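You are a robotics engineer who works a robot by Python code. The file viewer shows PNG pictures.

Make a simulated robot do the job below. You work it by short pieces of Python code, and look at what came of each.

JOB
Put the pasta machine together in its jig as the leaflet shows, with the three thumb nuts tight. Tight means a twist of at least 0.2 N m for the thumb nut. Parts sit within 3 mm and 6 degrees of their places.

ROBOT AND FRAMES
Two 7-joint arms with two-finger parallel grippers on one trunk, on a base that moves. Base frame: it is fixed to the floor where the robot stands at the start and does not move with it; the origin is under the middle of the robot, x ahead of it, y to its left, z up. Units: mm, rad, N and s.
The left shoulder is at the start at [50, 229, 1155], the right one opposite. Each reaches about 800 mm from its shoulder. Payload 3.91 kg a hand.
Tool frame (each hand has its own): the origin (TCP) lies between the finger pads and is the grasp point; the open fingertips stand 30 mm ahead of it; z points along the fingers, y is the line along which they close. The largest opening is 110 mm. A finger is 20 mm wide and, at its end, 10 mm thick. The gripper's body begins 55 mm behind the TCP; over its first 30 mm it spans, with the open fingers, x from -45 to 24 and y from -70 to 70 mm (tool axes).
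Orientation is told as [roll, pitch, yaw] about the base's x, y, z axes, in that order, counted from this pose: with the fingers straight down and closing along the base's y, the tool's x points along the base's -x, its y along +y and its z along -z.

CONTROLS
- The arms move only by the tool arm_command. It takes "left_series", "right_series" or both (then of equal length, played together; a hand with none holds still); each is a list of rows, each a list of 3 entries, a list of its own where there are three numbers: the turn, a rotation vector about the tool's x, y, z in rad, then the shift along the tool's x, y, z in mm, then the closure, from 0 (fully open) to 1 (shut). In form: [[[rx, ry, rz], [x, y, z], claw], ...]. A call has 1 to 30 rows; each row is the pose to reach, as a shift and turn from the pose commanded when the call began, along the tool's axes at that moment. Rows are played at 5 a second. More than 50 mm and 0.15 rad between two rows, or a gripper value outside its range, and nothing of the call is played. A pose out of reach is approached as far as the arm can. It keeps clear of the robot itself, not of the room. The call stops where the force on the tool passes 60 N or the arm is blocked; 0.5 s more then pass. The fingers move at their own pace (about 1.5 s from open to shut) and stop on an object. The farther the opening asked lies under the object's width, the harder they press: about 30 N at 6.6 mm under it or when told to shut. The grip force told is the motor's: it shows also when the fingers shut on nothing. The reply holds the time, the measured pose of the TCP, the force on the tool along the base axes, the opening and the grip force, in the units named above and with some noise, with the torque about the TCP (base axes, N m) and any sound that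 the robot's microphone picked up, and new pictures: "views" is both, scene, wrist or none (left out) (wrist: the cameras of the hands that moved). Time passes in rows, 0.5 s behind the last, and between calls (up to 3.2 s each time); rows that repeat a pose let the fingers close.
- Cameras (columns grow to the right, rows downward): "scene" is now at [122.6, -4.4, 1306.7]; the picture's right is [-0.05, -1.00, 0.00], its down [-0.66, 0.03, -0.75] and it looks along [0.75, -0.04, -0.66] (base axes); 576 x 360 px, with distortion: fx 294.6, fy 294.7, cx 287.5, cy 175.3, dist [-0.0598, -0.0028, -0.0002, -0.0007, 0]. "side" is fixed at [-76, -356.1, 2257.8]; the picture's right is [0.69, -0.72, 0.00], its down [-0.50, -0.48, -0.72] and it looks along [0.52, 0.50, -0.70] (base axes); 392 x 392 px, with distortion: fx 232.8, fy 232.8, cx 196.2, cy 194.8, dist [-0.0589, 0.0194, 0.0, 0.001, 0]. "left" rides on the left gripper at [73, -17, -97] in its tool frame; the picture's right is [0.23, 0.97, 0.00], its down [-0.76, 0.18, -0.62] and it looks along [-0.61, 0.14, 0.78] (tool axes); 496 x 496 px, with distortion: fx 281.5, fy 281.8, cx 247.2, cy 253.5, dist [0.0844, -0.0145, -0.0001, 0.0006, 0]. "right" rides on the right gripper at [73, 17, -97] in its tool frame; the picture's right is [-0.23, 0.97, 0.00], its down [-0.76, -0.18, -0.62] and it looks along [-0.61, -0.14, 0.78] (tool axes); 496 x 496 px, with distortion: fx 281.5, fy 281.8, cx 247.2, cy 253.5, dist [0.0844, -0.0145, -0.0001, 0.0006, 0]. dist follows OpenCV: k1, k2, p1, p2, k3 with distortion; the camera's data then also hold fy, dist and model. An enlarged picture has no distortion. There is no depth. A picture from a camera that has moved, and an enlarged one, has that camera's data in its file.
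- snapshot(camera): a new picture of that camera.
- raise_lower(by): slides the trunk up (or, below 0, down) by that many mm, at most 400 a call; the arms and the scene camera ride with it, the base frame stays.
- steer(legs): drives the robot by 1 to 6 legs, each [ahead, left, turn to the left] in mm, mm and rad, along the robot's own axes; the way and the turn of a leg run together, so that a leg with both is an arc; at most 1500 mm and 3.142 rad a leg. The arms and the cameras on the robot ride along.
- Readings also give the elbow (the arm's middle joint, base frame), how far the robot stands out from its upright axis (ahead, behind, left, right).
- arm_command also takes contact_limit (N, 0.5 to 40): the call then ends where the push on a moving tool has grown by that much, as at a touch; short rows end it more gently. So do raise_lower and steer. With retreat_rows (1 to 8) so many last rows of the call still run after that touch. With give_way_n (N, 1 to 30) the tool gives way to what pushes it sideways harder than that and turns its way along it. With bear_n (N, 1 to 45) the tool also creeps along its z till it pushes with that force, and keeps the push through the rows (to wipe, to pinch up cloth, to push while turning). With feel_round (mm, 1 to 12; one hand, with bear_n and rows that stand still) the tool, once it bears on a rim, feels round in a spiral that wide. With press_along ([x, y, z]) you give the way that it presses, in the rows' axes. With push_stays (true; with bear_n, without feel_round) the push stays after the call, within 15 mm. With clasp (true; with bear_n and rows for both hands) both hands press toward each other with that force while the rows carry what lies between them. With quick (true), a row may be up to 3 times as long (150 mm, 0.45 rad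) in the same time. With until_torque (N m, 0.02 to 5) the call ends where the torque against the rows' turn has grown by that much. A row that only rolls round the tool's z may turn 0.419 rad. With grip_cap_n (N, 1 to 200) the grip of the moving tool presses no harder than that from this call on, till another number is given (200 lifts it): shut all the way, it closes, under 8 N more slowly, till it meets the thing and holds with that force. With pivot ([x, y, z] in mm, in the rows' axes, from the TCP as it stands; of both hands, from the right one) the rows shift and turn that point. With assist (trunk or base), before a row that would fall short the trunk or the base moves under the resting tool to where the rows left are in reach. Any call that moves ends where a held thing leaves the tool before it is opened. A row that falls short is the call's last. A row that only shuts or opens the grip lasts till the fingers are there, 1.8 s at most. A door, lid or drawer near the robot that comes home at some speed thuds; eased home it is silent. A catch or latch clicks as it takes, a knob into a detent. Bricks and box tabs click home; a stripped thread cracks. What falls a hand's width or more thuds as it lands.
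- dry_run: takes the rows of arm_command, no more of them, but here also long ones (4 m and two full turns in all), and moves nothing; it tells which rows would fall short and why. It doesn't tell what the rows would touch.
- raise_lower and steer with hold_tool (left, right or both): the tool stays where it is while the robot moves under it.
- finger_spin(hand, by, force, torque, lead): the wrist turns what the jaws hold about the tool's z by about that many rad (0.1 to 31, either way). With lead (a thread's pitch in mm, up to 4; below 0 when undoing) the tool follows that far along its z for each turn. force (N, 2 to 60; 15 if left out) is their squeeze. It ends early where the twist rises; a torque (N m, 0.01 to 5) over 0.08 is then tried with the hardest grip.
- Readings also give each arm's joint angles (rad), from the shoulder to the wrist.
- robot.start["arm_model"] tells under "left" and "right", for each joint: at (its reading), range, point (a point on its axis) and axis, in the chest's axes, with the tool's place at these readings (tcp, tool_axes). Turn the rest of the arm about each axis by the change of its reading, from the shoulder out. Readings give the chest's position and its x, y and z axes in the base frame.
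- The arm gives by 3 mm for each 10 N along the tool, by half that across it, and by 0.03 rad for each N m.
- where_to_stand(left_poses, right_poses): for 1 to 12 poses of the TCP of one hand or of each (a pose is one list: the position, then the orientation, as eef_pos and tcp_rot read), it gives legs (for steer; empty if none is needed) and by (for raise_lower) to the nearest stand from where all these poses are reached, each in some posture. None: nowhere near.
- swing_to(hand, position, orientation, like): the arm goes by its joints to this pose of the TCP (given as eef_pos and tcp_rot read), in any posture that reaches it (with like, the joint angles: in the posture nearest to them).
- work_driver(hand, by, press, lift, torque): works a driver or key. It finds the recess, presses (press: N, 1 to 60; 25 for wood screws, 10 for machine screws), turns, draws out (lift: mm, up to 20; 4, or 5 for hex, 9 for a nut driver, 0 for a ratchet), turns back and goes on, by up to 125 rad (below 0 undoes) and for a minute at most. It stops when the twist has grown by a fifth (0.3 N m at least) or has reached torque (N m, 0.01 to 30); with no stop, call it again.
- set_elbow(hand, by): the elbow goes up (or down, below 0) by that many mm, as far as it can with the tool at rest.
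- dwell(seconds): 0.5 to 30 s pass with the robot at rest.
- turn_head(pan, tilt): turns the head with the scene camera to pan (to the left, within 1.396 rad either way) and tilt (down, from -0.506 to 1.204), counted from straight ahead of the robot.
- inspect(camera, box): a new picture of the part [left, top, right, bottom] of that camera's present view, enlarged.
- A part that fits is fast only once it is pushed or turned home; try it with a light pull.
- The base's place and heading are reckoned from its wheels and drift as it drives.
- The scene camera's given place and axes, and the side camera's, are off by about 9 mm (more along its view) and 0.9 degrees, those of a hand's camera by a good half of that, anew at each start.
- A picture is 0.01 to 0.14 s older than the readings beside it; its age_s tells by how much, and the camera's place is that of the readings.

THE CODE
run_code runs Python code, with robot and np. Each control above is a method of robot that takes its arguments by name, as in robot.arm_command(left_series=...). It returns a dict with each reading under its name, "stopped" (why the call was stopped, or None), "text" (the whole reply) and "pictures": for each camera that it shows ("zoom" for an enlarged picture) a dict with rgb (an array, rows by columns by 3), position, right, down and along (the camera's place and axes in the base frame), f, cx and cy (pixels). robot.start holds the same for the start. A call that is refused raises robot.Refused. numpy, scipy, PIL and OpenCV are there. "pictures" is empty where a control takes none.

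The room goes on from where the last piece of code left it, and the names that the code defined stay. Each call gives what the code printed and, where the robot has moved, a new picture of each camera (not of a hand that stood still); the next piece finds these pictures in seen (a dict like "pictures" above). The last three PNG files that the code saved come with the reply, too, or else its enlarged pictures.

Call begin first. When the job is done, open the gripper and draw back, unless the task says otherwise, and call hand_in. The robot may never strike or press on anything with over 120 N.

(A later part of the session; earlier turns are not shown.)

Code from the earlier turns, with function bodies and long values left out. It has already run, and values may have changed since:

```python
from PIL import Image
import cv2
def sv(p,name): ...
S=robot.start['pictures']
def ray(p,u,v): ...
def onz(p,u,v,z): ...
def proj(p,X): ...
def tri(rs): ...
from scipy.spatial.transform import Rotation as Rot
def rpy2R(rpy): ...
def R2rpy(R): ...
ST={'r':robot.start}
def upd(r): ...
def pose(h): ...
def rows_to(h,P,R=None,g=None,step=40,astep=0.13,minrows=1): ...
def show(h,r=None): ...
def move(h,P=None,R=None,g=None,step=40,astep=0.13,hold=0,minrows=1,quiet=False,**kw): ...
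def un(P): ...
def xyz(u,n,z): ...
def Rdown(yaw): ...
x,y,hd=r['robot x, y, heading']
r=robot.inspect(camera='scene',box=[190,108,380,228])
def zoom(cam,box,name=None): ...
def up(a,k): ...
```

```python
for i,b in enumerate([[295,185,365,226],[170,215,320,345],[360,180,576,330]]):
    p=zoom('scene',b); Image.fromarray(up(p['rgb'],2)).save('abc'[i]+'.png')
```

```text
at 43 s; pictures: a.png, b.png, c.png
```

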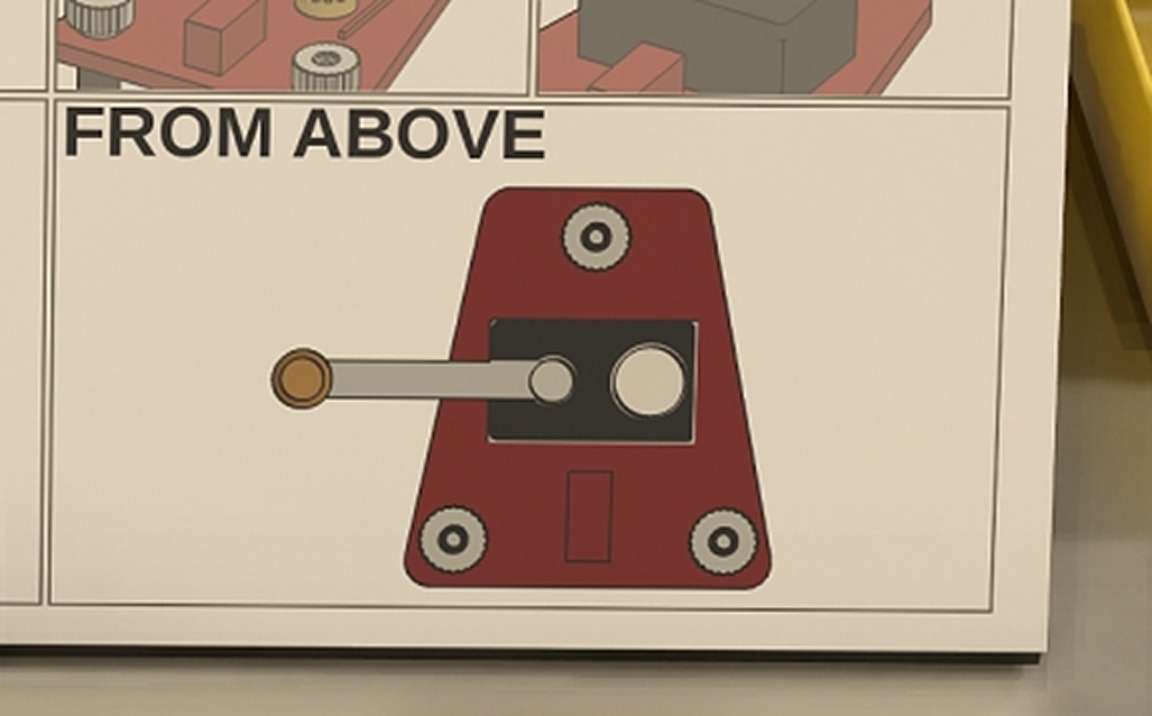

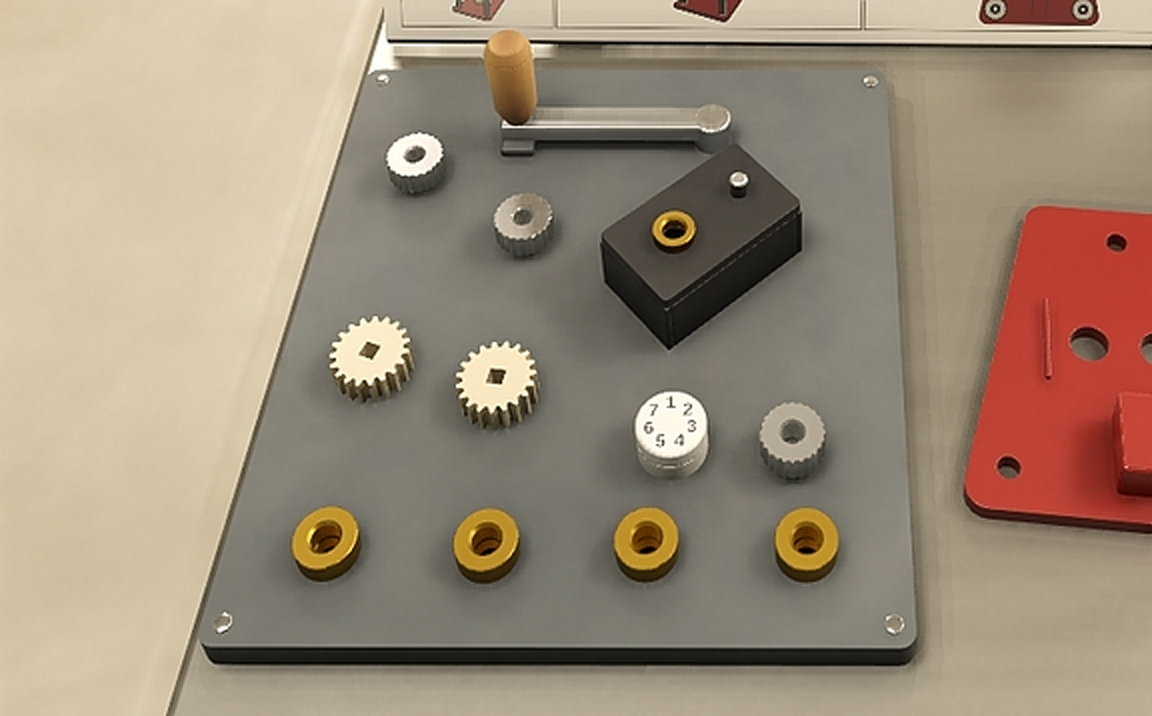

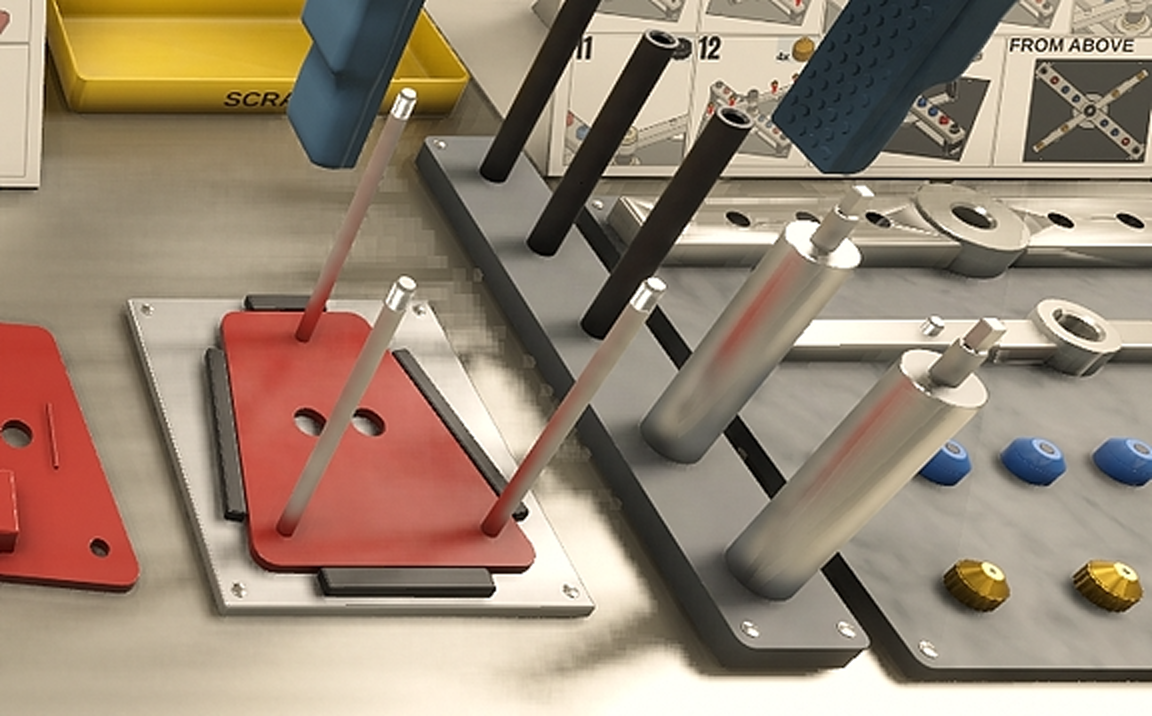

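```python
sc,rr,ll=seen['scene'],seen['right'],seen['left']
def T(*a):
    X,e=tri([ray(p,u,v) for p,(u,v) in a]); return un(X),np.round(e,1)
print('bush4',T((sc,(287,315)),(rr,(387,109)),(ll,(110,107))))
print('bush1',T((sc,(198,315)),(ll,(224,136))))
print('corner',T((sc,(169,351)),(ll,(260,94))))
print('nutfar',T((sc,(214,243)),(ll,(210,226))))
print('holeL',T((sc,(417,278)),(rr,(216,205))))
print('holeR',T((sc,(429,278)),(rr,(200,206))))
print('rodback top',T((sc,(441,203)),(rr,(206,289))))
print('rodFL top',T((sc,(441,245)),(rr,(213,231))))
print('roller front',T((sc,(559,253)),(rr,(48,244))))
print('sleeve',T((sc,(512,202)),(rr,(129,324))))
print('edge',un(onz(sc,169,351,812)),un(onz(sc,500,357,812)),un(onz(rr,0,156,812)),un(onz(rr,495,28,812)))
```

```text
bush4 (array([ 737.9, -358.2,  821.2]), array([6.5, 4.4, 2.8]))
bush1 (array([ 557.9, -361.1,  824.7]), array([5.5, 5.5]))
corner (array([ 513.5, -428.9,  812.1]), array([4.9, 4.9]))
nutfar (array([ 559.3, -186.5,  838.2]), array([1.2, 1.2]))
holeL (array([1055.7, -250.6,  781.5]), array([9.4, 9.4]))
holeR (array([1091.2, -248.9,  772.4]), array([6.8, 6.8]))
rodback top (array([1053.5, -231. , 1011.1]), array([5.4, 5.4]))
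rodFL top (array([1020.4, -316.7,  988.5]), array([9.1, 9.1]))
roller front (array([1306.9, -311.3,  929.7]), array([5.5, 5.5]))
sleeve (array([1041.3, -378. , 1168.1]), array([20.2, 20.2]))
edge [ 510.5 -432.8  812. ] [1146.9 -463.1  812. ] [1371.2 -426.7  812. ] [ 605.4 -413.7  812. ]
at 43 s; pictures: none, as the robot has not moved
```

```python
r=upd(robot.steer(legs=[[0,-215,0],[80,0,0]])); print(r['stopped'],r['robot x, y, heading'],r['stands out'])
x,y,hd=r['robot x, y, heading'];print(un(np.array([x,y,0])))
upd(robot.turn_head(pan=0,tilt=0.75))
print(ST['r']['text'])
```

```text
None [1112.3, -407.7, 1.856] [412.0, 295.0, 514.0, 517.0]
[ 945.7 -713.5    0. ]
clock: 47.3
left_eef_pos: [821.6, -115.2, 1219.6]
left_tcp_rot: [-0.003, 0.003, 1.855]
left_contact_force: [-0.4, -0.7, -0.6]
left_torque: [0.0, 0.02, -0.01]
left_grip_width: 110.1
left_gripper_force: 0.0
left_joint angles: [2.505, 0.82, -2.135, 2.04, -0.956, 1.482, -2.128]
left_elbow: [633.6, -346.2, 1426.1]
right_eef_pos: [1207.4, -3.3, 1215.2]
right_tcp_rot: [0.004, 0.007, 1.86]
right_contact_force: [-0.7, -0.4, -0.2]
right_torque: [-0.03, -0.01, 0.01]
right_grip_width: 110.2
right_gripper_force: 0.1
right_joint angles: [2.505, 0.834, -2.154, 2.051, -0.969, 1.473, -2.143]
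right_elbow: [1491.9, -102.1, 1424.6]
trunk travel left (down, up): [-472.0, 31.0]
robot x, y, heading: [1112.2, -407.5, 1.856]
stands out: [412.0, 295.0, 514.0, 517.0]
chest position: [1113.3, -410.6, 1252.1]
chest axes: [[-0.2784, 0.9605, 0.0], [-0.9605, -0.2784, 0.0], [0.0, 0.0, 1.0]]
head pan, tilt: [-0.002, 0.752]
at 47 s; pictures: scene, right, left, side
```

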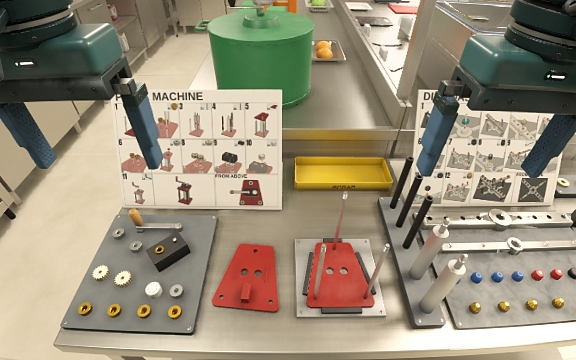

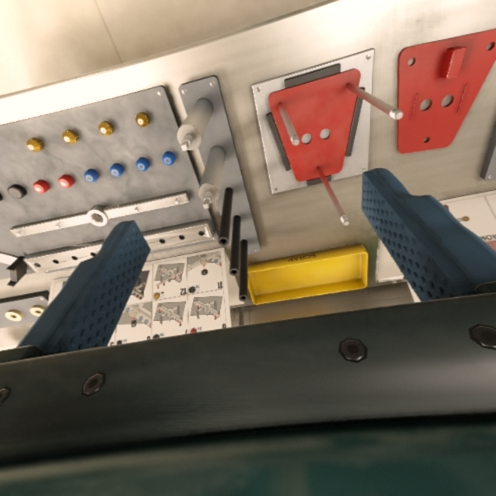

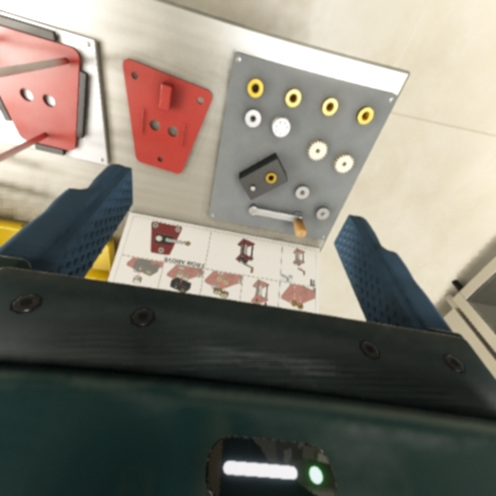

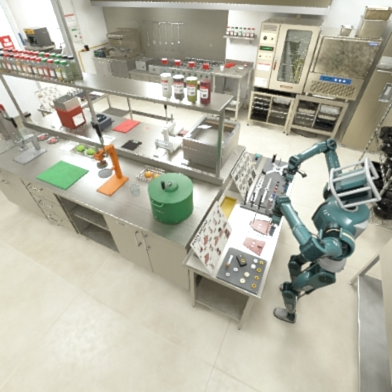

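```python
import time
np.set_printoptions(precision=3,suppress=True,linewidth=150)
for i in range(5):
    r=upd(robot.dwell(seconds=0.5)); print(r['clock'],r['left_eef_pos'],r['left_tcp_rot'],r['left_joint angles'],r['chest position'],r['robot x, y, heading'])
for i in range(3):
    t=time.time(); r=robot.snapshot(camera='left'); p=r['pictures']['left']; print(time.time()-t,r.keys(),p['position'],p['along'],p['right'])
for i in range(3):
    t=time.time(); r=robot.inspect(camera='left',box=[200,50,400,250]); p=r['pictures']['zoom']; print(time.time()-t,r.keys(),p['position'],p['along'],p['f'],p['cx'],p['cy'])
```

```text
47.8 [821.7, -115.2, 1219.7] [-0.003, 0.003, 1.855] [2.505, 0.82, -2.135, 2.04, -0.956, 1.482, -2.128] [1113.3, -410.6, 1252.1] [1112.2, -407.5, 1.856]
48.3 [821.7, -115.2, 1219.7] [-0.003, 0.003, 1.855] [2.505, 0.82, -2.135, 2.04, -0.956, 1.482, -2.128] [1113.3, -410.7, 1252.1] [1112.2, -407.5, 1.856]
48.8 [821.7, -115.2, 1219.7] [-0.003, 0.003, 1.855] [2.505, 0.82, -2.135, 2.04, -0.956, 1.482, -2.128] [1113.3, -410.7, 1252.1] [1112.2, -407.5, 1.856]
49.4 [821.7, -115.2, 1219.7] [-0.003, 0.003, 1.855] [2.505, 0.82, -2.135, 2.04, -0.956, 1.482, -2.128] [1113.3, -410.7, 1252.1] [1112.2, -407.5, 1.856]
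49.9 [821.7, -115.2, 1219.7] [-0.003, 0.003, 1.855] [2.505, 0.82, -2.135, 2.04, -0.956, 1.482, -2.128] [1113.3, -410.7, 1252.1] [1112.2, -407.5, 1.856]
0.780383825302124 dict_keys(['stopped', 'text', 'taken', 'pictures']) [ 858.5 -182.2 1318.9] [-0.302  0.539 -0.786] [-0.871 -0.491 -0.001]
0.6128427982330322 dict_keys(['stopped', 'text', 'taken', 'pictures']) [ 858.5 -182.2 1318.9] [-0.302  0.539 -0.786] [-0.871 -0.491 -0.001]
0.590977668762207 dict_keys(['stopped', 'text', 'taken', 'pictures']) [ 858.5 -182.2 1318.9] [-0.302  0.539 -0.786] [-0.871 -0.491 -0.001]
0.5956375598907471 dict_keys(['stopped', 'text', '2.53 times; it has an f, cx and cy of its own', 'pictures']) [ 858.5 -182.2 1318.9] [-0.302  0.539 -0.786] 710.9 118.9 499.2
0.5419759750366211 dict_keys(['stopped', 'text', '2.53 times; it has an f, cx and cy of its own', 'pictures']) [ 858.5 -182.2 1318.9] [-0.302  0.539 -0.786] 710.9 118.9 499.2
0.605642557144165 dict_keys(['stopped', 'text', '2.53 times; it has an f, cx and cy of its own', 'pictures']) [ 858.5 -182.2 1318.9] [-0.302  0.539 -0.786] 710.9 118.9 499.2
at 50 s; pictures: scene, side, 057_zoom.png, 058_zoom.png, 059_zoom.png
```

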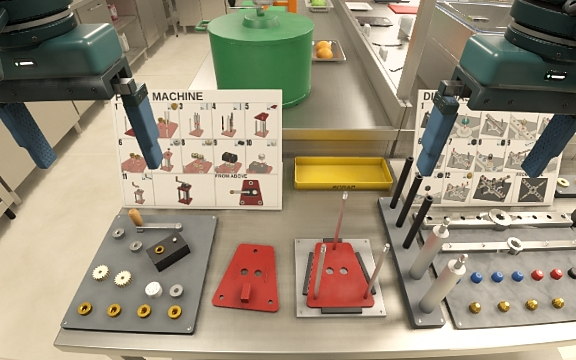

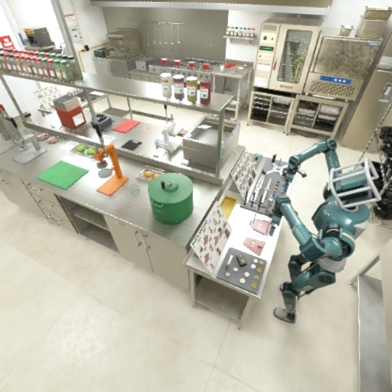

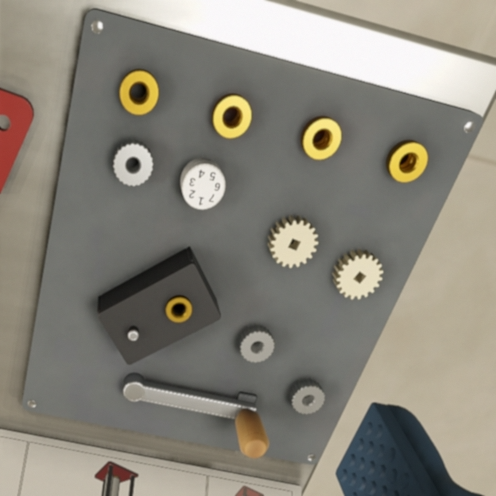

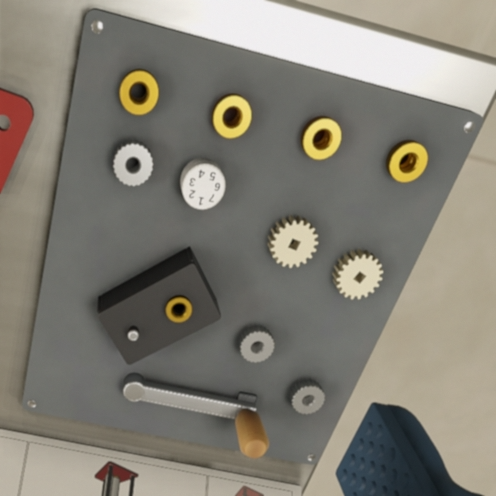

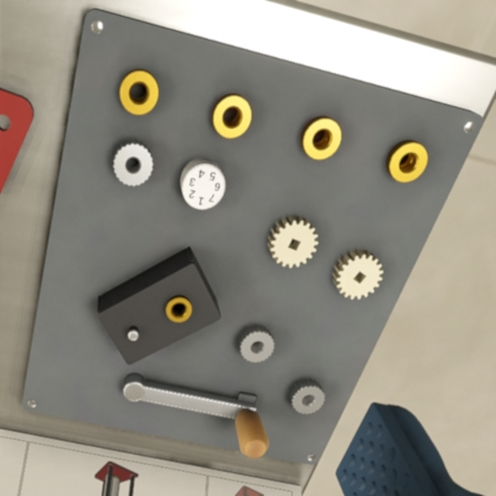

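```python
TH=1.856-np.pi/2
U=np.array([np.cos(TH),np.sin(TH),0]);N=np.array([-np.sin(TH),np.cos(TH),0])
WB=np.array([U,N,[0,0,1.]])   # base -> W
def pose(h):
    r=ST['r']; return WB@np.array(r[h+'_eef_pos'],float), WB@rpy2R(r[h+'_tcp_rot'])
RD=np.array([[0,-1,0],[-1,0,0],[0,0,-1.]]).T  # tool x=-n, y=-u, z down
def Rz(a): return Rot.from_rotvec([0,0,a]).as_matrix()
def Rx(a): return Rot.from_rotvec([a,0,0]).as_matrix()
def Ry(a): return Rot.from_rotvec([0,a,0]).as_matrix()
def RW(yaw=0,pitch=0,roll=0):
    # pitch>0: fingers lean to point forward (away from the hand camera); yaw about world z
    return Rz(yaw)@RD@Ry(-pitch)@Rx(roll)
def ypr(R):
    M=R@RD.T
    a=Rot.from_matrix(M).as_euler('ZXY'); return a
def force(h,r=None):
    r=r or ST['r']; return WB@np.array(r[h+'_contact_force']), WB@np.array(r[h+'_torque'])
def show(h,r=None):
    r=r or ST['r']; P,R=pose(h); F,Tq=force(h)
    print(h,'pos',np.round(P,1),'ypr',np.round(ypr(R),3),'F',np.round(F,1),'T',np.round(Tq,2),'w',r[h+'_grip_width'],'gf',r[h+'_gripper_force'],'stop',r.get('stopped'))
def wpic(p,cam):
    q=dict(p); q['cam']=cam
    for k in ['position','right','down','along']: q[k]=WB@np.array(p[k],float)
    q['gpos']=q['position'].copy(); q['gR']=np.array([q['right'],q['down'],q['along']]).T
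    if cam in('left','right'):
        q['tP'],q['tR']=pose(cam); q['q']=ST['r'][cam+'_joint angles']
    return q
def snap(cam,name=None):
    p=wpic(robot.snapshot(camera=cam)['pictures'][cam],cam)
    if name: sv(p,name)
    return p
def zoom(cam,box,name=None):
    p=wpic(robot.inspect(camera=cam,box=[int(round(b)) for b in box])['pictures']['zoom'],cam)
    if name: sv(p,name)
    return p
print(RW(0,0.5)[:,2], ypr(RW(0.3,0.5,0.1)))
for h in['left','right']:
    show(h); p=snap(h); print(p['tR'].T@(p['gpos']-p['tP'])); print(p['tR'].T@p['gR'])
for h in['left','right']:
    p=S[h]; P=np.array(robot.start[h+'_eef_pos']);R=rpy2R(robot.start[h+'_tcp_rot'])
    print(R.T@(p['position']-P)); print(R.T@np.array([p['right'],p['down'],p['along']]).T)
```

```text
[ 0.     0.479 -0.878] [ 0.3  0.5 -0.1]
left pos [ 756.1 -341.7 1219.7] ypr [-0.001 -0.003 -0.003] F [-0.4  0.1 -0.3] T [-0.   -0.01  0.01] w 110.1 gf 0.1 stop None
[ 74.928 -16.834 -98.926]
[[ 0.227 -0.764 -0.605]
 [ 0.974  0.177  0.141]
 [-0.001 -0.621  0.784]]
right pos [1157.7 -343.  1215.2] ypr [ 0.004 -0.007  0.004] F [-0.  -0.1 -0.1] T [-0.    0.03  0.01] w 110.2 gf 0.1 stop None
[ 74.17   17.456 -97.514]
[[-0.229 -0.761 -0.607]
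 [ 0.973 -0.179 -0.143]
 [ 0.    -0.624  0.781]]
[ 73.263 -19.747 -97.473]
[[ 0.229 -0.763 -0.605]
 [ 0.973  0.18   0.142]
 [ 0.001 -0.621  0.784]]
[ 73.182  16.275 -98.443]
[[-0.229 -0.761 -0.607]
 [ 0.974 -0.179 -0.142]
 [-0.001 -0.623  0.782]]
at 50 s; pictures: none, as the robot has not moved
```

```python
def projN(p,X):
    X=np.asarray(X,float)-p['position']
    c=np.stack([X@p['right'],X@p['down'],X@p['along']],-1)
    x,y=c[...,0]/c[...,2],c[...,1]/c[...,2]
    if p.get('dist') is not None:
        k1,k2,p1,p2,k3=p['dist']; r2=x*x+y*y; s=1+k1*r2+k2*r2*r2+k3*r2**3
        x,y=x*s+2*p1*x*y+p2*(r2+2*x*x), y*s+p1*(r2+2*y*y)+2*p2*x*y
    return np.stack([p['f']*x+p['cx'],p.get('fy',p['f'])*y+p['cy']],-1)
def samp(p,X):
    uv=projN(p,X).astype(np.float32)
    return cv2.remap(p['rgb'],uv[...,0],uv[...,1],cv2.INTER_CUBIC)
def rect(p,c,half,px=600):
    s=np.linspace(-half,half,px+1)
    X=np.stack([c[0]+s[None,:]+0*s[:,None],c[1]-s[:,None]+0*s[None,:],np.full((px+1,px+1),float(c[2]))],-1)
    return samp(p,X)
def grid(img,c,half,step=5,col=(0,255,255)):
    img=img.copy(); px=img.shape[0]-1; k=px/(2*half)
    for x in np.arange(np.ceil((c[0]-half)/step)*step,c[0]+half,step):
        i=int(round((x-c[0]+half)*k)); cv2.line(img,(i,0),(i,8),col,1); cv2.putText(img,'%g'%x,(i-14,20),0,0.35,col,1)
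        for y in np.arange(np.ceil((c[1]-half)/step)*step,c[1]+half,step):
            j=int(round((c[1]+half-y)*k)); cv2.circle(img,(i,j),1,col,-1)
    for y in np.arange(np.ceil((c[1]-half)/step)*step,c[1]+half,step):
        j=int(round((c[1]+half-y)*k)); cv2.putText(img,'%g'%y,(0,j+4),0,0.35,col,1)
    return img
CAMP={}
def camnow(cam):
    key=(cam,ST['r']['clock'])
    if key not in CAMP: CAMP[key]=snap(cam)
    return CAMP[key]
def look(cam,X,half,name=None,minbox=60):
    p=camnow(cam); uv=projN(p,X); d=(np.array(X)-p['position'])@p['along']
    H,Wd=p['rgb'].shape[:2]
    if d<10 or not(0<uv[0]<Wd and 0<uv[1]<H): return None
    b=max(minbox/2,half*p['f']/d*1.15); bx=b; by=b*H/Wd
    if H!=Wd: bx=b*Wd/H; by=b
    bx=min(bx,Wd/2);by=min(by,H/2)
    cx=np.clip(uv[0],bx,Wd-bx); cy=np.clip(uv[1],by,H-by)
    return zoom(cam,[cx-bx,cy-by,cx+bx,cy+by],name)
def fitcirc(p,c,r,search=2.0,iters=3,fixr=False,angs=None,sign=0,chan=None):
    c=np.array(c,float); a=np.linspace(0,2*np.pi,120,endpoint=False) if angs is None else np.asarray(angs)
    for it in range(iters):
        s=np.arange(-search,search+1e-6,0.04); rr_=r+s
        X=np.stack([c[0]+np.cos(a)[:,None]*rr_,c[1]+np.sin(a)[:,None]*rr_,np.full((len(a),len(s)),c[2])],-1)
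        im=samp(p,X).astype(np.float32)
        if chan is not None: im=(im@np.array(chan,np.float32))[...,None]
        from scipy.ndimage import gaussian_filter1d as gf
        g=gf(im,3,axis=1,order=1,mode='nearest')
        m=np.linalg.norm(g,axis=2) if sign==0 else sign*g.sum(2)
        k=m.argmax(1); w=np.clip(m.max(1),0,None); w=np.minimum(w/(np.median(w)+1e-9),1.0)
        pts=np.stack([c[0]+np.cos(a)*rr_[k],c[1]+np.sin(a)*rr_[k]],1)
        # ransac-like robust fit
        best=None; rng=np.random.default_rng(0)
        for t in range(150):
            q=pts[rng.choice(len(pts),3,replace=False)]
            A=np.c_[2*q,np.ones(3)]
            if abs(np.linalg.det(A))<1e-3: continue
            so=np.linalg.solve(A,(q**2).sum(1)); cc=so[:2]; r2=np.sqrt(max(so[2]+cc@cc,0))
            if fixr and abs(r2-r)>0.4: continue
            e=np.abs(np.linalg.norm(pts-cc,axis=1)-r2); sc_=(w*np.exp(-(e/0.15)**2)).sum()
            if best is None or sc_>best[0]: best=(sc_,cc,r2)
        if best is None: return c,r,0.,pts
        cc,r2=best[1],best[2]
        for t in range(10):
            d=pts-cc; n=np.linalg.norm(d,axis=1); e=n-r2; ww=np.sqrt(w*np.exp(-(e/0.2)**2))
            J=np.c_[d/n[:,None],np.ones(len(n))]
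            dl=np.linalg.lstsq(J*ww[:,None],e*ww,rcond=None)[0]; cc=cc+dl[:2]; r2+=dl[2]
        c[:2]=cc
        if not fixr: r=r2
        search=max(0.6,search*0.5)
    return c,r2,float(np.mean(np.abs(e)<0.15)),pts
def drawc(img,c0,half,c,r,col=(255,0,255)):
    px=img.shape[0]-1;k=px/(2*half)
    cv2.circle(img,(int(round((c[0]-c0[0]+half)*k*16)),int(round((c0[1]+half-c[1])*k*16))),int(r*k*16),col,1,cv2.LINE_AA,4)
    return img
def save(img,name): Image.fromarray(img).save(name)
c=[640,-265,828];p=look('left',c,150); save(grid(rect(p,c,150,900),c,150,20),'a.png')
c=[1080,-265,822];p=look('right',c,170); save(grid(rect(p,c,170,900),c,170,20),'b.png')
c=[860,-265,818];p=look('left',c,100); save(grid(rect(p,c,100,800),c,100,20),'c.png')
```

```text
at 50 s; pictures: a.png, b.png, c.png
```

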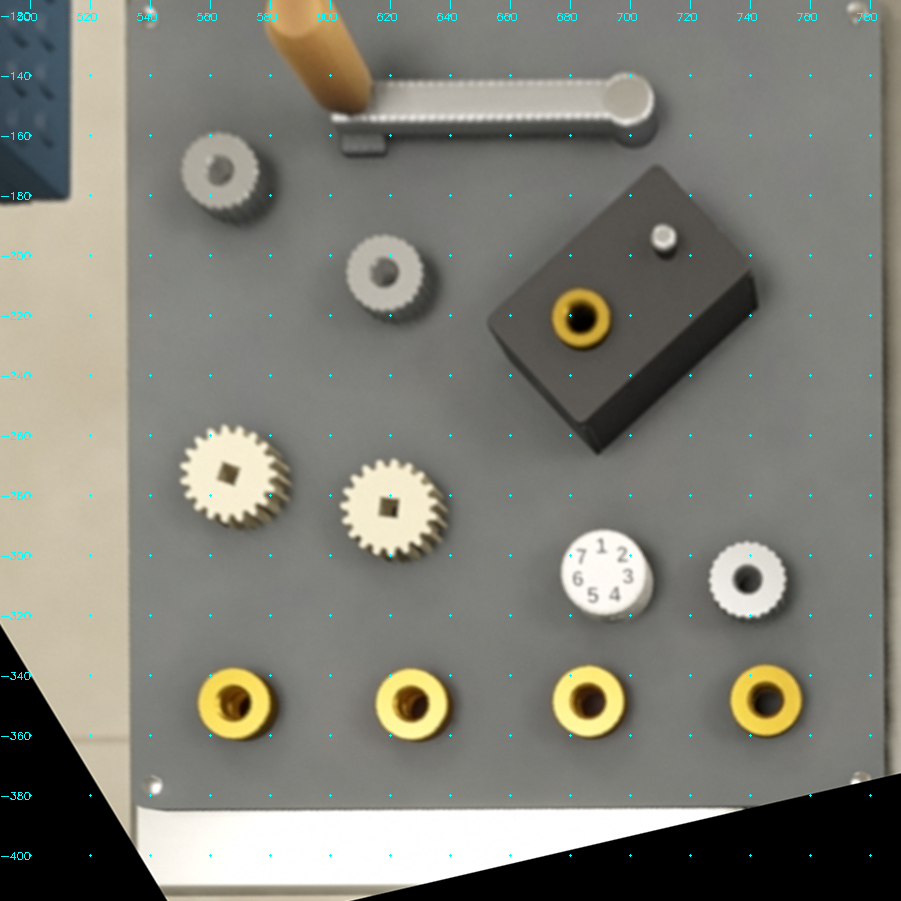

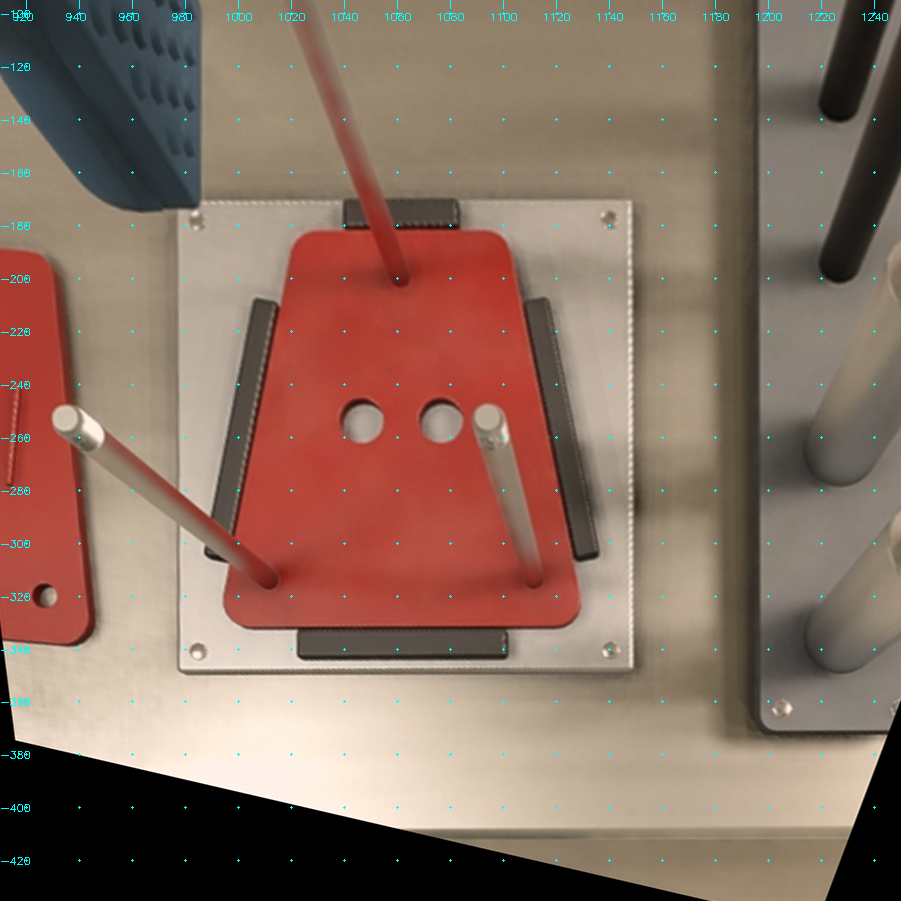

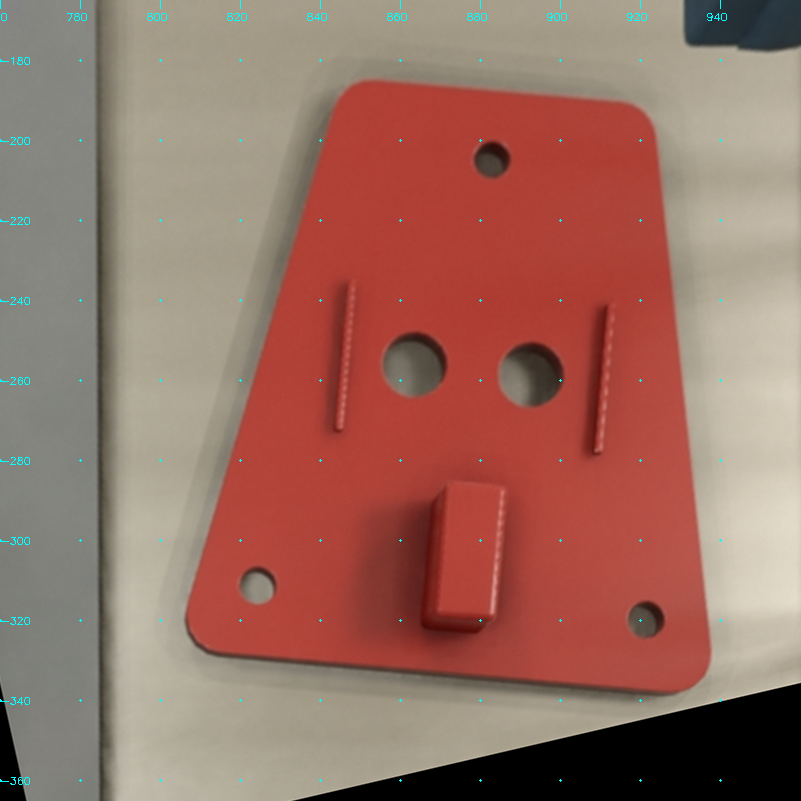

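```python
def findcirc(p,c,r,rng=6,fine=True,sign=0,chan=None,fixr=False,search=1.0):
    half=r+rng+2; px=int(2*half/0.1)//2*2; k=px/(2*half)
    im=rect(p,c,half,px).astype(np.float32)
    if chan is not None: im=(im@np.array(chan,np.float32))[...,None]
    im=cv2.GaussianBlur(im,(0,0),2.0).reshape(px+1,px+1,-1)
    gy,gx=np.gradient(im,axis=(0,1))
    m=np.sqrt((gx**2+gy**2).sum(2))+1e-6
    n=int((r+1.5)*k); yy,xx=np.mgrid[-n:n+1,-n:n+1]; rad=np.hypot(xx,yy)+1e-6
    ring=np.exp(-((rad/k-r)/0.3)**2).astype(np.float32); cx_,cy_=(xx/rad).astype(np.float32),(yy/rad).astype(np.float32)
    wgt=np.minimum(m,np.percentile(m,95))/m**2
    f=lambda a,b: cv2.filter2D(a.astype(np.float32),-1,b)
    if sign==0:
        sc_=f((gx*gx).sum(2)*wgt,ring*(cx_*cx_-0.5))+f((gy*gy).sum(2)*wgt,ring*(cy_*cy_-0.5))+2*f((gx*gy).sum(2)*wgt,ring*cx_*cy_)
    else:
        sc_=sign*(f(gx.sum(2)*wgt*m,ring*cx_)+f(gy.sum(2)*wgt*m,ring*cy_))
    Y,X=np.mgrid[0:px+1,0:px+1]; sc_[np.hypot(X-px/2,Y-px/2)>rng*k]=-1e9
    j,i=np.unravel_index(sc_.argmax(),sc_.shape)
    c1=np.array([c[0]+(i-px/2)/k,c[1]-(j-px/2)/k,c[2]])
    if not fine: return c1
    return fitcirc(p,c1,r,search=search,sign=sign,chan=chan,fixr=fixr)
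LM={'b1':([568,-349.5,828],12),'b2':([627,-349.5,828],12),'b3':([686,-348.5,828],12),'b4':([745,-348,828],12),'cb':([683.5,-222,862],9),
'tl':([863.5,-256,818],8),'tr':([892.5,-258.5,818],8),'t1':([883,-204.5,818],4.5),'t2':([824.5,-311,818],4.5),'t3':([921.5,-319.5,818],4.5),
'hl':([1047,-253.5,822],8),'hr':([1076.5,-253.5,822],8)}
CAL=[]
def grab(h,keys):
    upd(robot.dwell(seconds=0.6)); out={}
    for k in keys:
        p=look(h,LM[k][0],LM[k][1]+12,minbox=80)
        if p is not None: out[k]=p
    CAL.append((h,out,camnow(h))); print(h,len(CAL)-1,list(out))
upd(robot.raise_lower(by=-70))
show('left');show('right')
KL=['b1','b2','b3','b4','tl','tr','t1','t2','t3','hl','hr']
for P,a in [([760,-330,1120],(0,0,0)),([700,-320,1000],(0,-0.2,0)),([800,-330,1000],(-0.6,-0.2,0)),([850,-300,960],(0,0,0)),([700,-330,940],(0.0,-0.25,0)),([760,-330,960],(0.6,-0.15,0))]:
    move('left',P,RW(*a)); grab('left',KL)
save(np.hstack([c[2]['rgb'] for c in CAL[:3]]),'a.png');save(np.hstack([c[2]['rgb'] for c in CAL[3:6]]),'b.png')
```

```text
left pos [ 757.4 -341.9 1151.1] ypr [-0.001 -0.003 -0.003] F [-0.2  0.2 -0.5] T [-0.01  0.01 -0.05] w 110.1 gf 0.1 stop None
right pos [1157.9 -343.8 1147. ] ypr [ 0.004 -0.007  0.004] F [0.5 0.5 0.2] T [-0.04 -0.02 -0.01] w 110.2 gf 0.0 stop None
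left pos [ 759.3 -331.  1118.5] ypr [-0.002 -0.007 -0.002] F [ 0.1  0.9 -0.1] T [-0.01  0.    0.  ] w 110.1 gf 0.1 stop None
left 0 ['b1', 'b2', 'b3', 'b4', 'tl', 'tr', 't1', 't2', 't3', 'hl']
left pos [ 700.3 -319.4  999.4] ypr [-0.    -0.191  0.002] F [ 0.1 -1.1  1.1] T [-0.01 -0.01  0.04] w 110.1 gf 0.0 stop None
left 1 ['b1', 'b2', 'b3', 'b4', 'tl', 'tr', 't1', 't2']
left pos [ 800.8 -330.4 1001.7] ypr [-0.598 -0.206 -0.001] F [ 0.2 -0.4  1. ] T [-0.05 -0.02 -0.01] w 110.1 gf 0.2 stop None
left 2 ['b2', 'b3', 'b4', 'tl', 'tr', 't1', 't2', 't3', 'hl', 'hr']
left pos [ 849.7 -298.9  959.4] ypr [ 0.004 -0.002 -0.002] F [ 0.8 -0.1 -0.4] T [ 0.01 -0.   -0.01] w 110.1 gf 0.1 stop None
left 3 ['b3', 'b4', 'tl', 'tr', 't1', 't2', 't3']
left pos [ 699.9 -332.1  940.8] ypr [-0.001 -0.247  0.005] F [-0.7 -0.4 -0.1] T [0.   0.   0.01] w 110.1 gf 0.2 stop None
left 4 ['b1', 'b2', 'b3', 'b4', 'tl', 't1', 't2']
left pos [ 760.4 -329.2  959.5] ypr [ 0.596 -0.146  0.   ] F [ 0.1 -0.8  0.1] T [-0.01 -0.02 -0.03] w 110.1 gf 0.0 stop None
left 5 ['b1', 'b2', 'b3', 'b4', 'tl', 'tr', 't1', 't2']
at 62 s; pictures: scene, right, left, side, a.png, b.png
```

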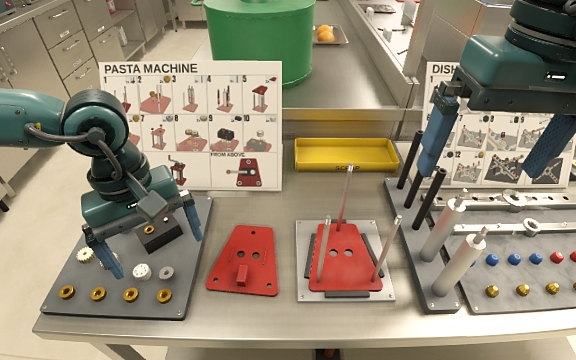

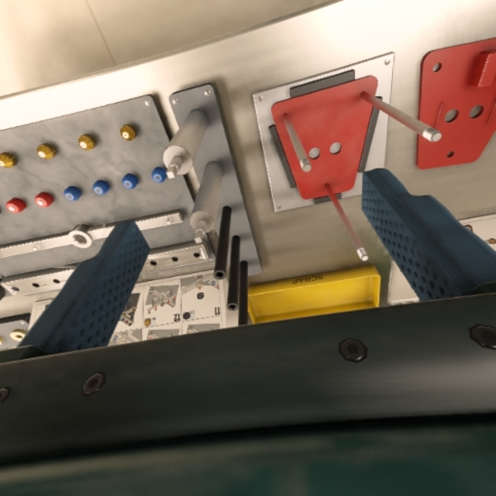

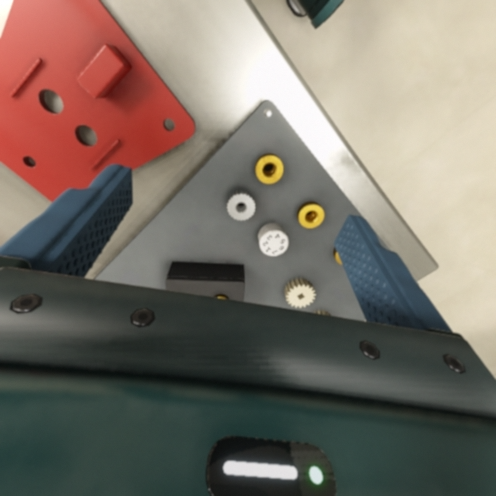

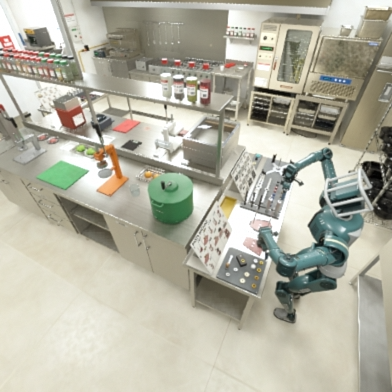

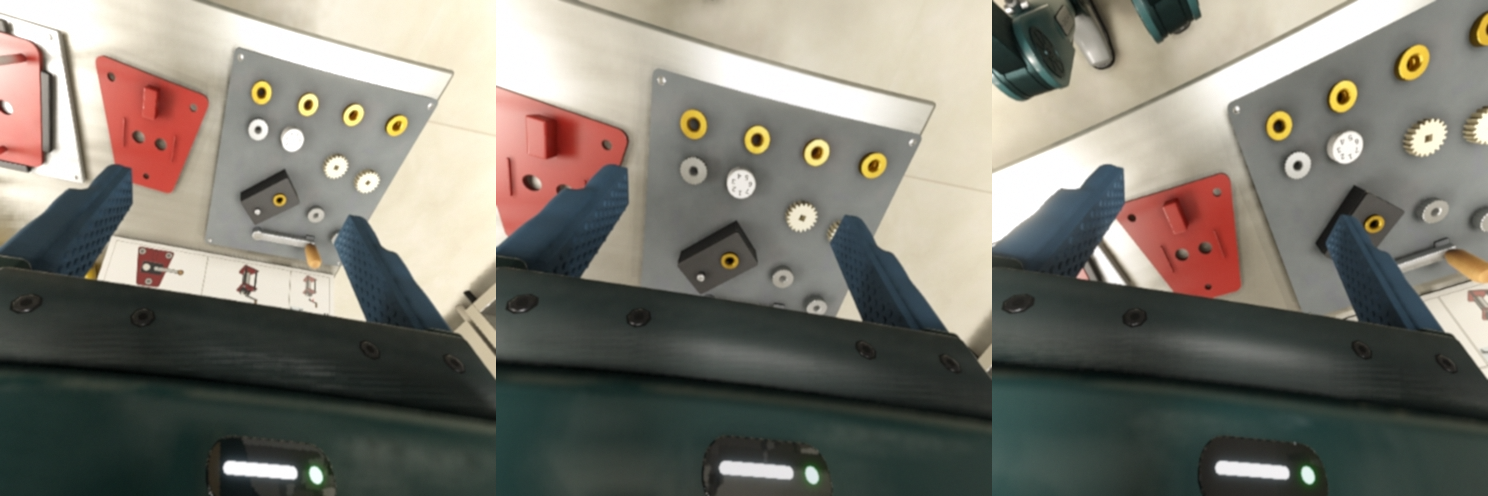

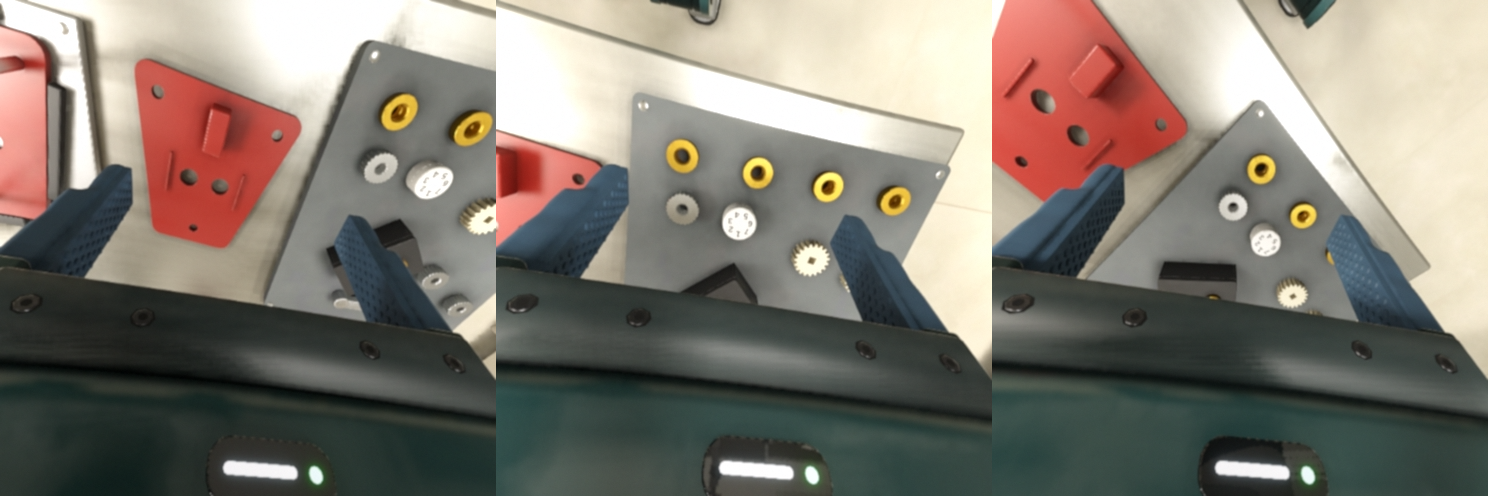

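```python
OBS={}
def detect(i,rng=8):
    h,out,_=CAL[i]; tiles=[]
    for k in LM:
        t=np.zeros((121,121,3),np.uint8)
        if k in out:
            p=out[k]; c0,r0=LM[k]
            if k[0]=='b': c,r,q,_=findcirc(p,c0,r0,rng,sign=-1,chan=(1,0.5,-1))
            else: c,r,q,_=findcirc(p,c0,r0,rng,sign=1,chan=(1,-1,0))
            half=r0+8; t=drawc(rect(p,c0,half,120),c0,half,c,r,(0,255,255) if q>0.6 else (0,0,255))
            cv2.putText(t,'%s %.2f %.2f'%(k,r,q),(2,12),0,0.38,(0,255,0),1)
            OBS[(i,k)]=(projN(p,c),q,r,c)
        tiles.append(t)
    return np.hstack(tiles)
save(np.vstack([detect(i) for i in range(len(CAL))]),'a.png')
```

```text
at 62 s; pictures: a.png
```

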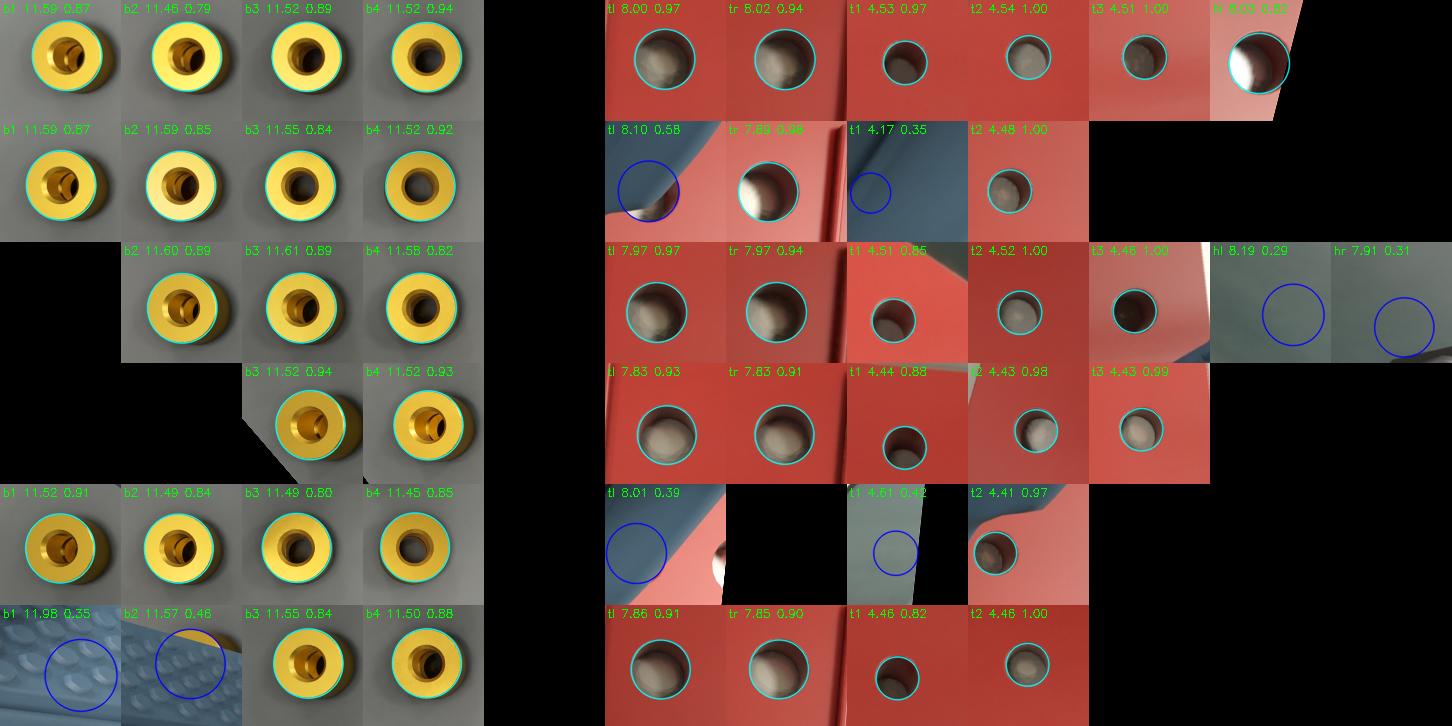

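```python
move('right',[1330,-380,1160],RW())
for P,a in [([800,-300,980],(1.1,-0.1,0)),([800,-300,1000],(0,0.1,0.35)),([820,-300,1090],(-1.0,0,-0.2)),([980,-280,1090],(-0.3,0,0)),([1030,-260,1080],(0,0,0)),([1000,-300,1090],(0.5,-0.15,0))]:
    move('left',P,RW(*a)); grab('left',KL)
move('left',[650,-400,1120],RW())
for P,a in [([1120,-300,1120],(0,0,0)),([1050,-290,1080],(0,-0.1,0)),([1000,-300,1080],(0.7,-0.1,0)),([1000,-280,1080],(-0.6,0,0)),([900,-300,1080],(0,0.1,0.3)),([880,-290,980],(0,0,0)),([860,-300,960],(0.9,-0.2,0)),([880,-300,1080],(0.3,0,-0.3)),([1000,-280,1090],(1.3,0,0))]:
    move('right',P,RW(*a)); grab('right',KL)
save(np.vstack([detect(i) for i in range(6,12)]),'a.png')
save(np.vstack([detect(i) for i in range(12,len(CAL))]),'b.png')
```

```text
right pos [1330.  -379.7 1158.9] ypr [ 0.003 -0.003  0.003] F [ 0.3 -0.4 -0.7] T [-0.02 -0.01  0.01] w 110.2 gf 0.1 stop None
left pos [ 799.4 -299.5  979.8] ypr [ 1.104 -0.1    0.005] F [-0.4 -0.3  0.5] T [ 0.02 -0.02 -0.03] w 110.1 gf 0.2 stop None
left 6 ['b1', 'b2', 'b3', 'b4', 'tl', 'tr', 't1', 't2']
left pos [ 799.9 -299.9 1001.2] ypr [ 0.004  0.105 -0.351] F [-0.3  0.3  0.5] T [ 0.03 -0.01 -0.03] w 110.1 gf 0.1 stop None
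left 7 ['b4', 'tl', 'tr', 't1', 't2', 't3', 'hl', 'hr']
left pos [ 821.3 -299.4 1091.7] ypr [-1.001 -0.002  0.19 ] F [-0.2 -0.6 -0.5] T [-0.    0.03 -0.03] w 110.1 gf 0.0 stop None
left 8 ['tl', 'tr', 't1', 't2', 't3', 'hl', 'hr']
left pos [ 979.2 -279.1 1089.7] ypr [-0.304 -0.002  0.004] F [ 0.7 -0.5  0. ] T [ 0.    0.   -0.01] w 110.1 gf 0.0 stop None
left 9 ['tl', 'tr', 't1', 't2', 't3', 'hl', 'hr']
left pos [1030.8 -261.6 1081.3] ypr [ 0.004 -0.004  0.004] F [-0.3 -0.5 -0.7] T [ 0.04 -0.02  0.  ] w 110.1 gf 0.0 stop None
left 10 ['tl', 'tr', 't1', 't2', 't3', 'hl', 'hr']
left pos [ 999.8 -300.7 1087.8] ypr [ 0.498 -0.142  0.003] F [1.1 0.1 0.1] T [-0.03 -0.01  0.02] w 110.1 gf 0.0 stop None
left 11 ['b1', 'b2', 'b3', 'b4', 'tl', 'tr', 't1', 't2', 't3', 'hl', 'hr']
left pos [ 648.1 -400.7 1119.4] ypr [ 0.001  0.004 -0.01 ] F [0.2 0.  0.3] T [0.   0.01 0.01] w 110.1 gf 0.1 stop None
right pos [1121.1 -299.6 1118.7] ypr [ 0.002  0.002 -0.003] F [-0.3 -0.7  0.8] T [0.01 0.01 0.  ] w 110.2 gf 0.1 stop None
right 12 ['tl', 'tr', 't1', 't3', 'hl', 'hr']
right pos [1049.8 -289.7 1080.8] ypr [-0.001 -0.098 -0.001] F [ 0.2  0.2 -0.2] T [-0.    0.06  0.03] w 110.2 gf 0.1 stop None
right 13 ['tl', 'tr', 't1', 't2', 't3', 'hl', 'hr']
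right pos [ 999.9 -300.4 1080.9] ypr [ 0.695 -0.103 -0.003] F [ 0.1 -0.2 -0.9] T [ 0.02 -0.04  0.01] w 110.2 gf 0.1 stop None
right 14 ['b3', 'b4', 'tl', 'tr', 't1', 't2', 't3', 'hl', 'hr']
right pos [ 999.9 -279.7 1078.6] ypr [-0.594 -0.011  0.001] F [0.5 0.2 0.8] T [0.02 0.01 0.  ] w 110.2 gf 0.1 stop None
right 15 ['tl', 'tr', 't1', 't3', 'hl', 'hr']
right pos [ 900.3 -299.8 1080.2] ypr [ 0.001  0.101 -0.301] F [-0.1 -1.2 -0.2] T [-0.02  0.05  0.  ] w 110.2 gf 0.0 stop None
right 16 ['b1', 'tl', 'tr', 't1', 't2', 't3', 'hl', 'hr']
right pos [ 879.9 -290.2  980.9] ypr [-0.001 -0.001 -0.006] F [-0.6  0.3 -0.5] T [ 0.03 -0.02  0.02] w 110.2 gf 0.0 stop None
right 17 ['tl', 'tr', 't1', 't2', 't3', 'hl', 'hr']
right pos [ 860.7 -299.   958.7] ypr [ 0.902 -0.196  0.001] F [ 0.4 -0.7 -1.1] T [ 0.02  0.03 -0.04] w 110.2 gf 0.2 stop None
right 18 ['b2', 'b3', 'b4', 'tl', 'tr', 't1', 't2', 't3', 'hl']
right pos [ 880.2 -300.9 1078.2] ypr [0.302 0.    0.301] F [ 0.3 -0.3 -0.2] T [ 0.    0.01 -0.04] w 110.2 gf 0.0 stop None
right 19 ['b1', 'b2', 'b3', 'b4', 'tl', 'tr', 't1', 't2', 't3', 'hl']
right pos [ 992.9 -279.7 1090.8] ypr [1.228 0.01  0.019] F [-0.1  0.3 -0.3] T [-0.03 -0.03  0.03] w 110.2 gf 0.0 stop None
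right 20 ['b1', 'b2', 'b3', 'b4', 'tl', 'tr', 't1', 't2', 't3', 'hl', 'hr']
at 100 s; pictures: scene, right, left, side, a.png, b.png
```

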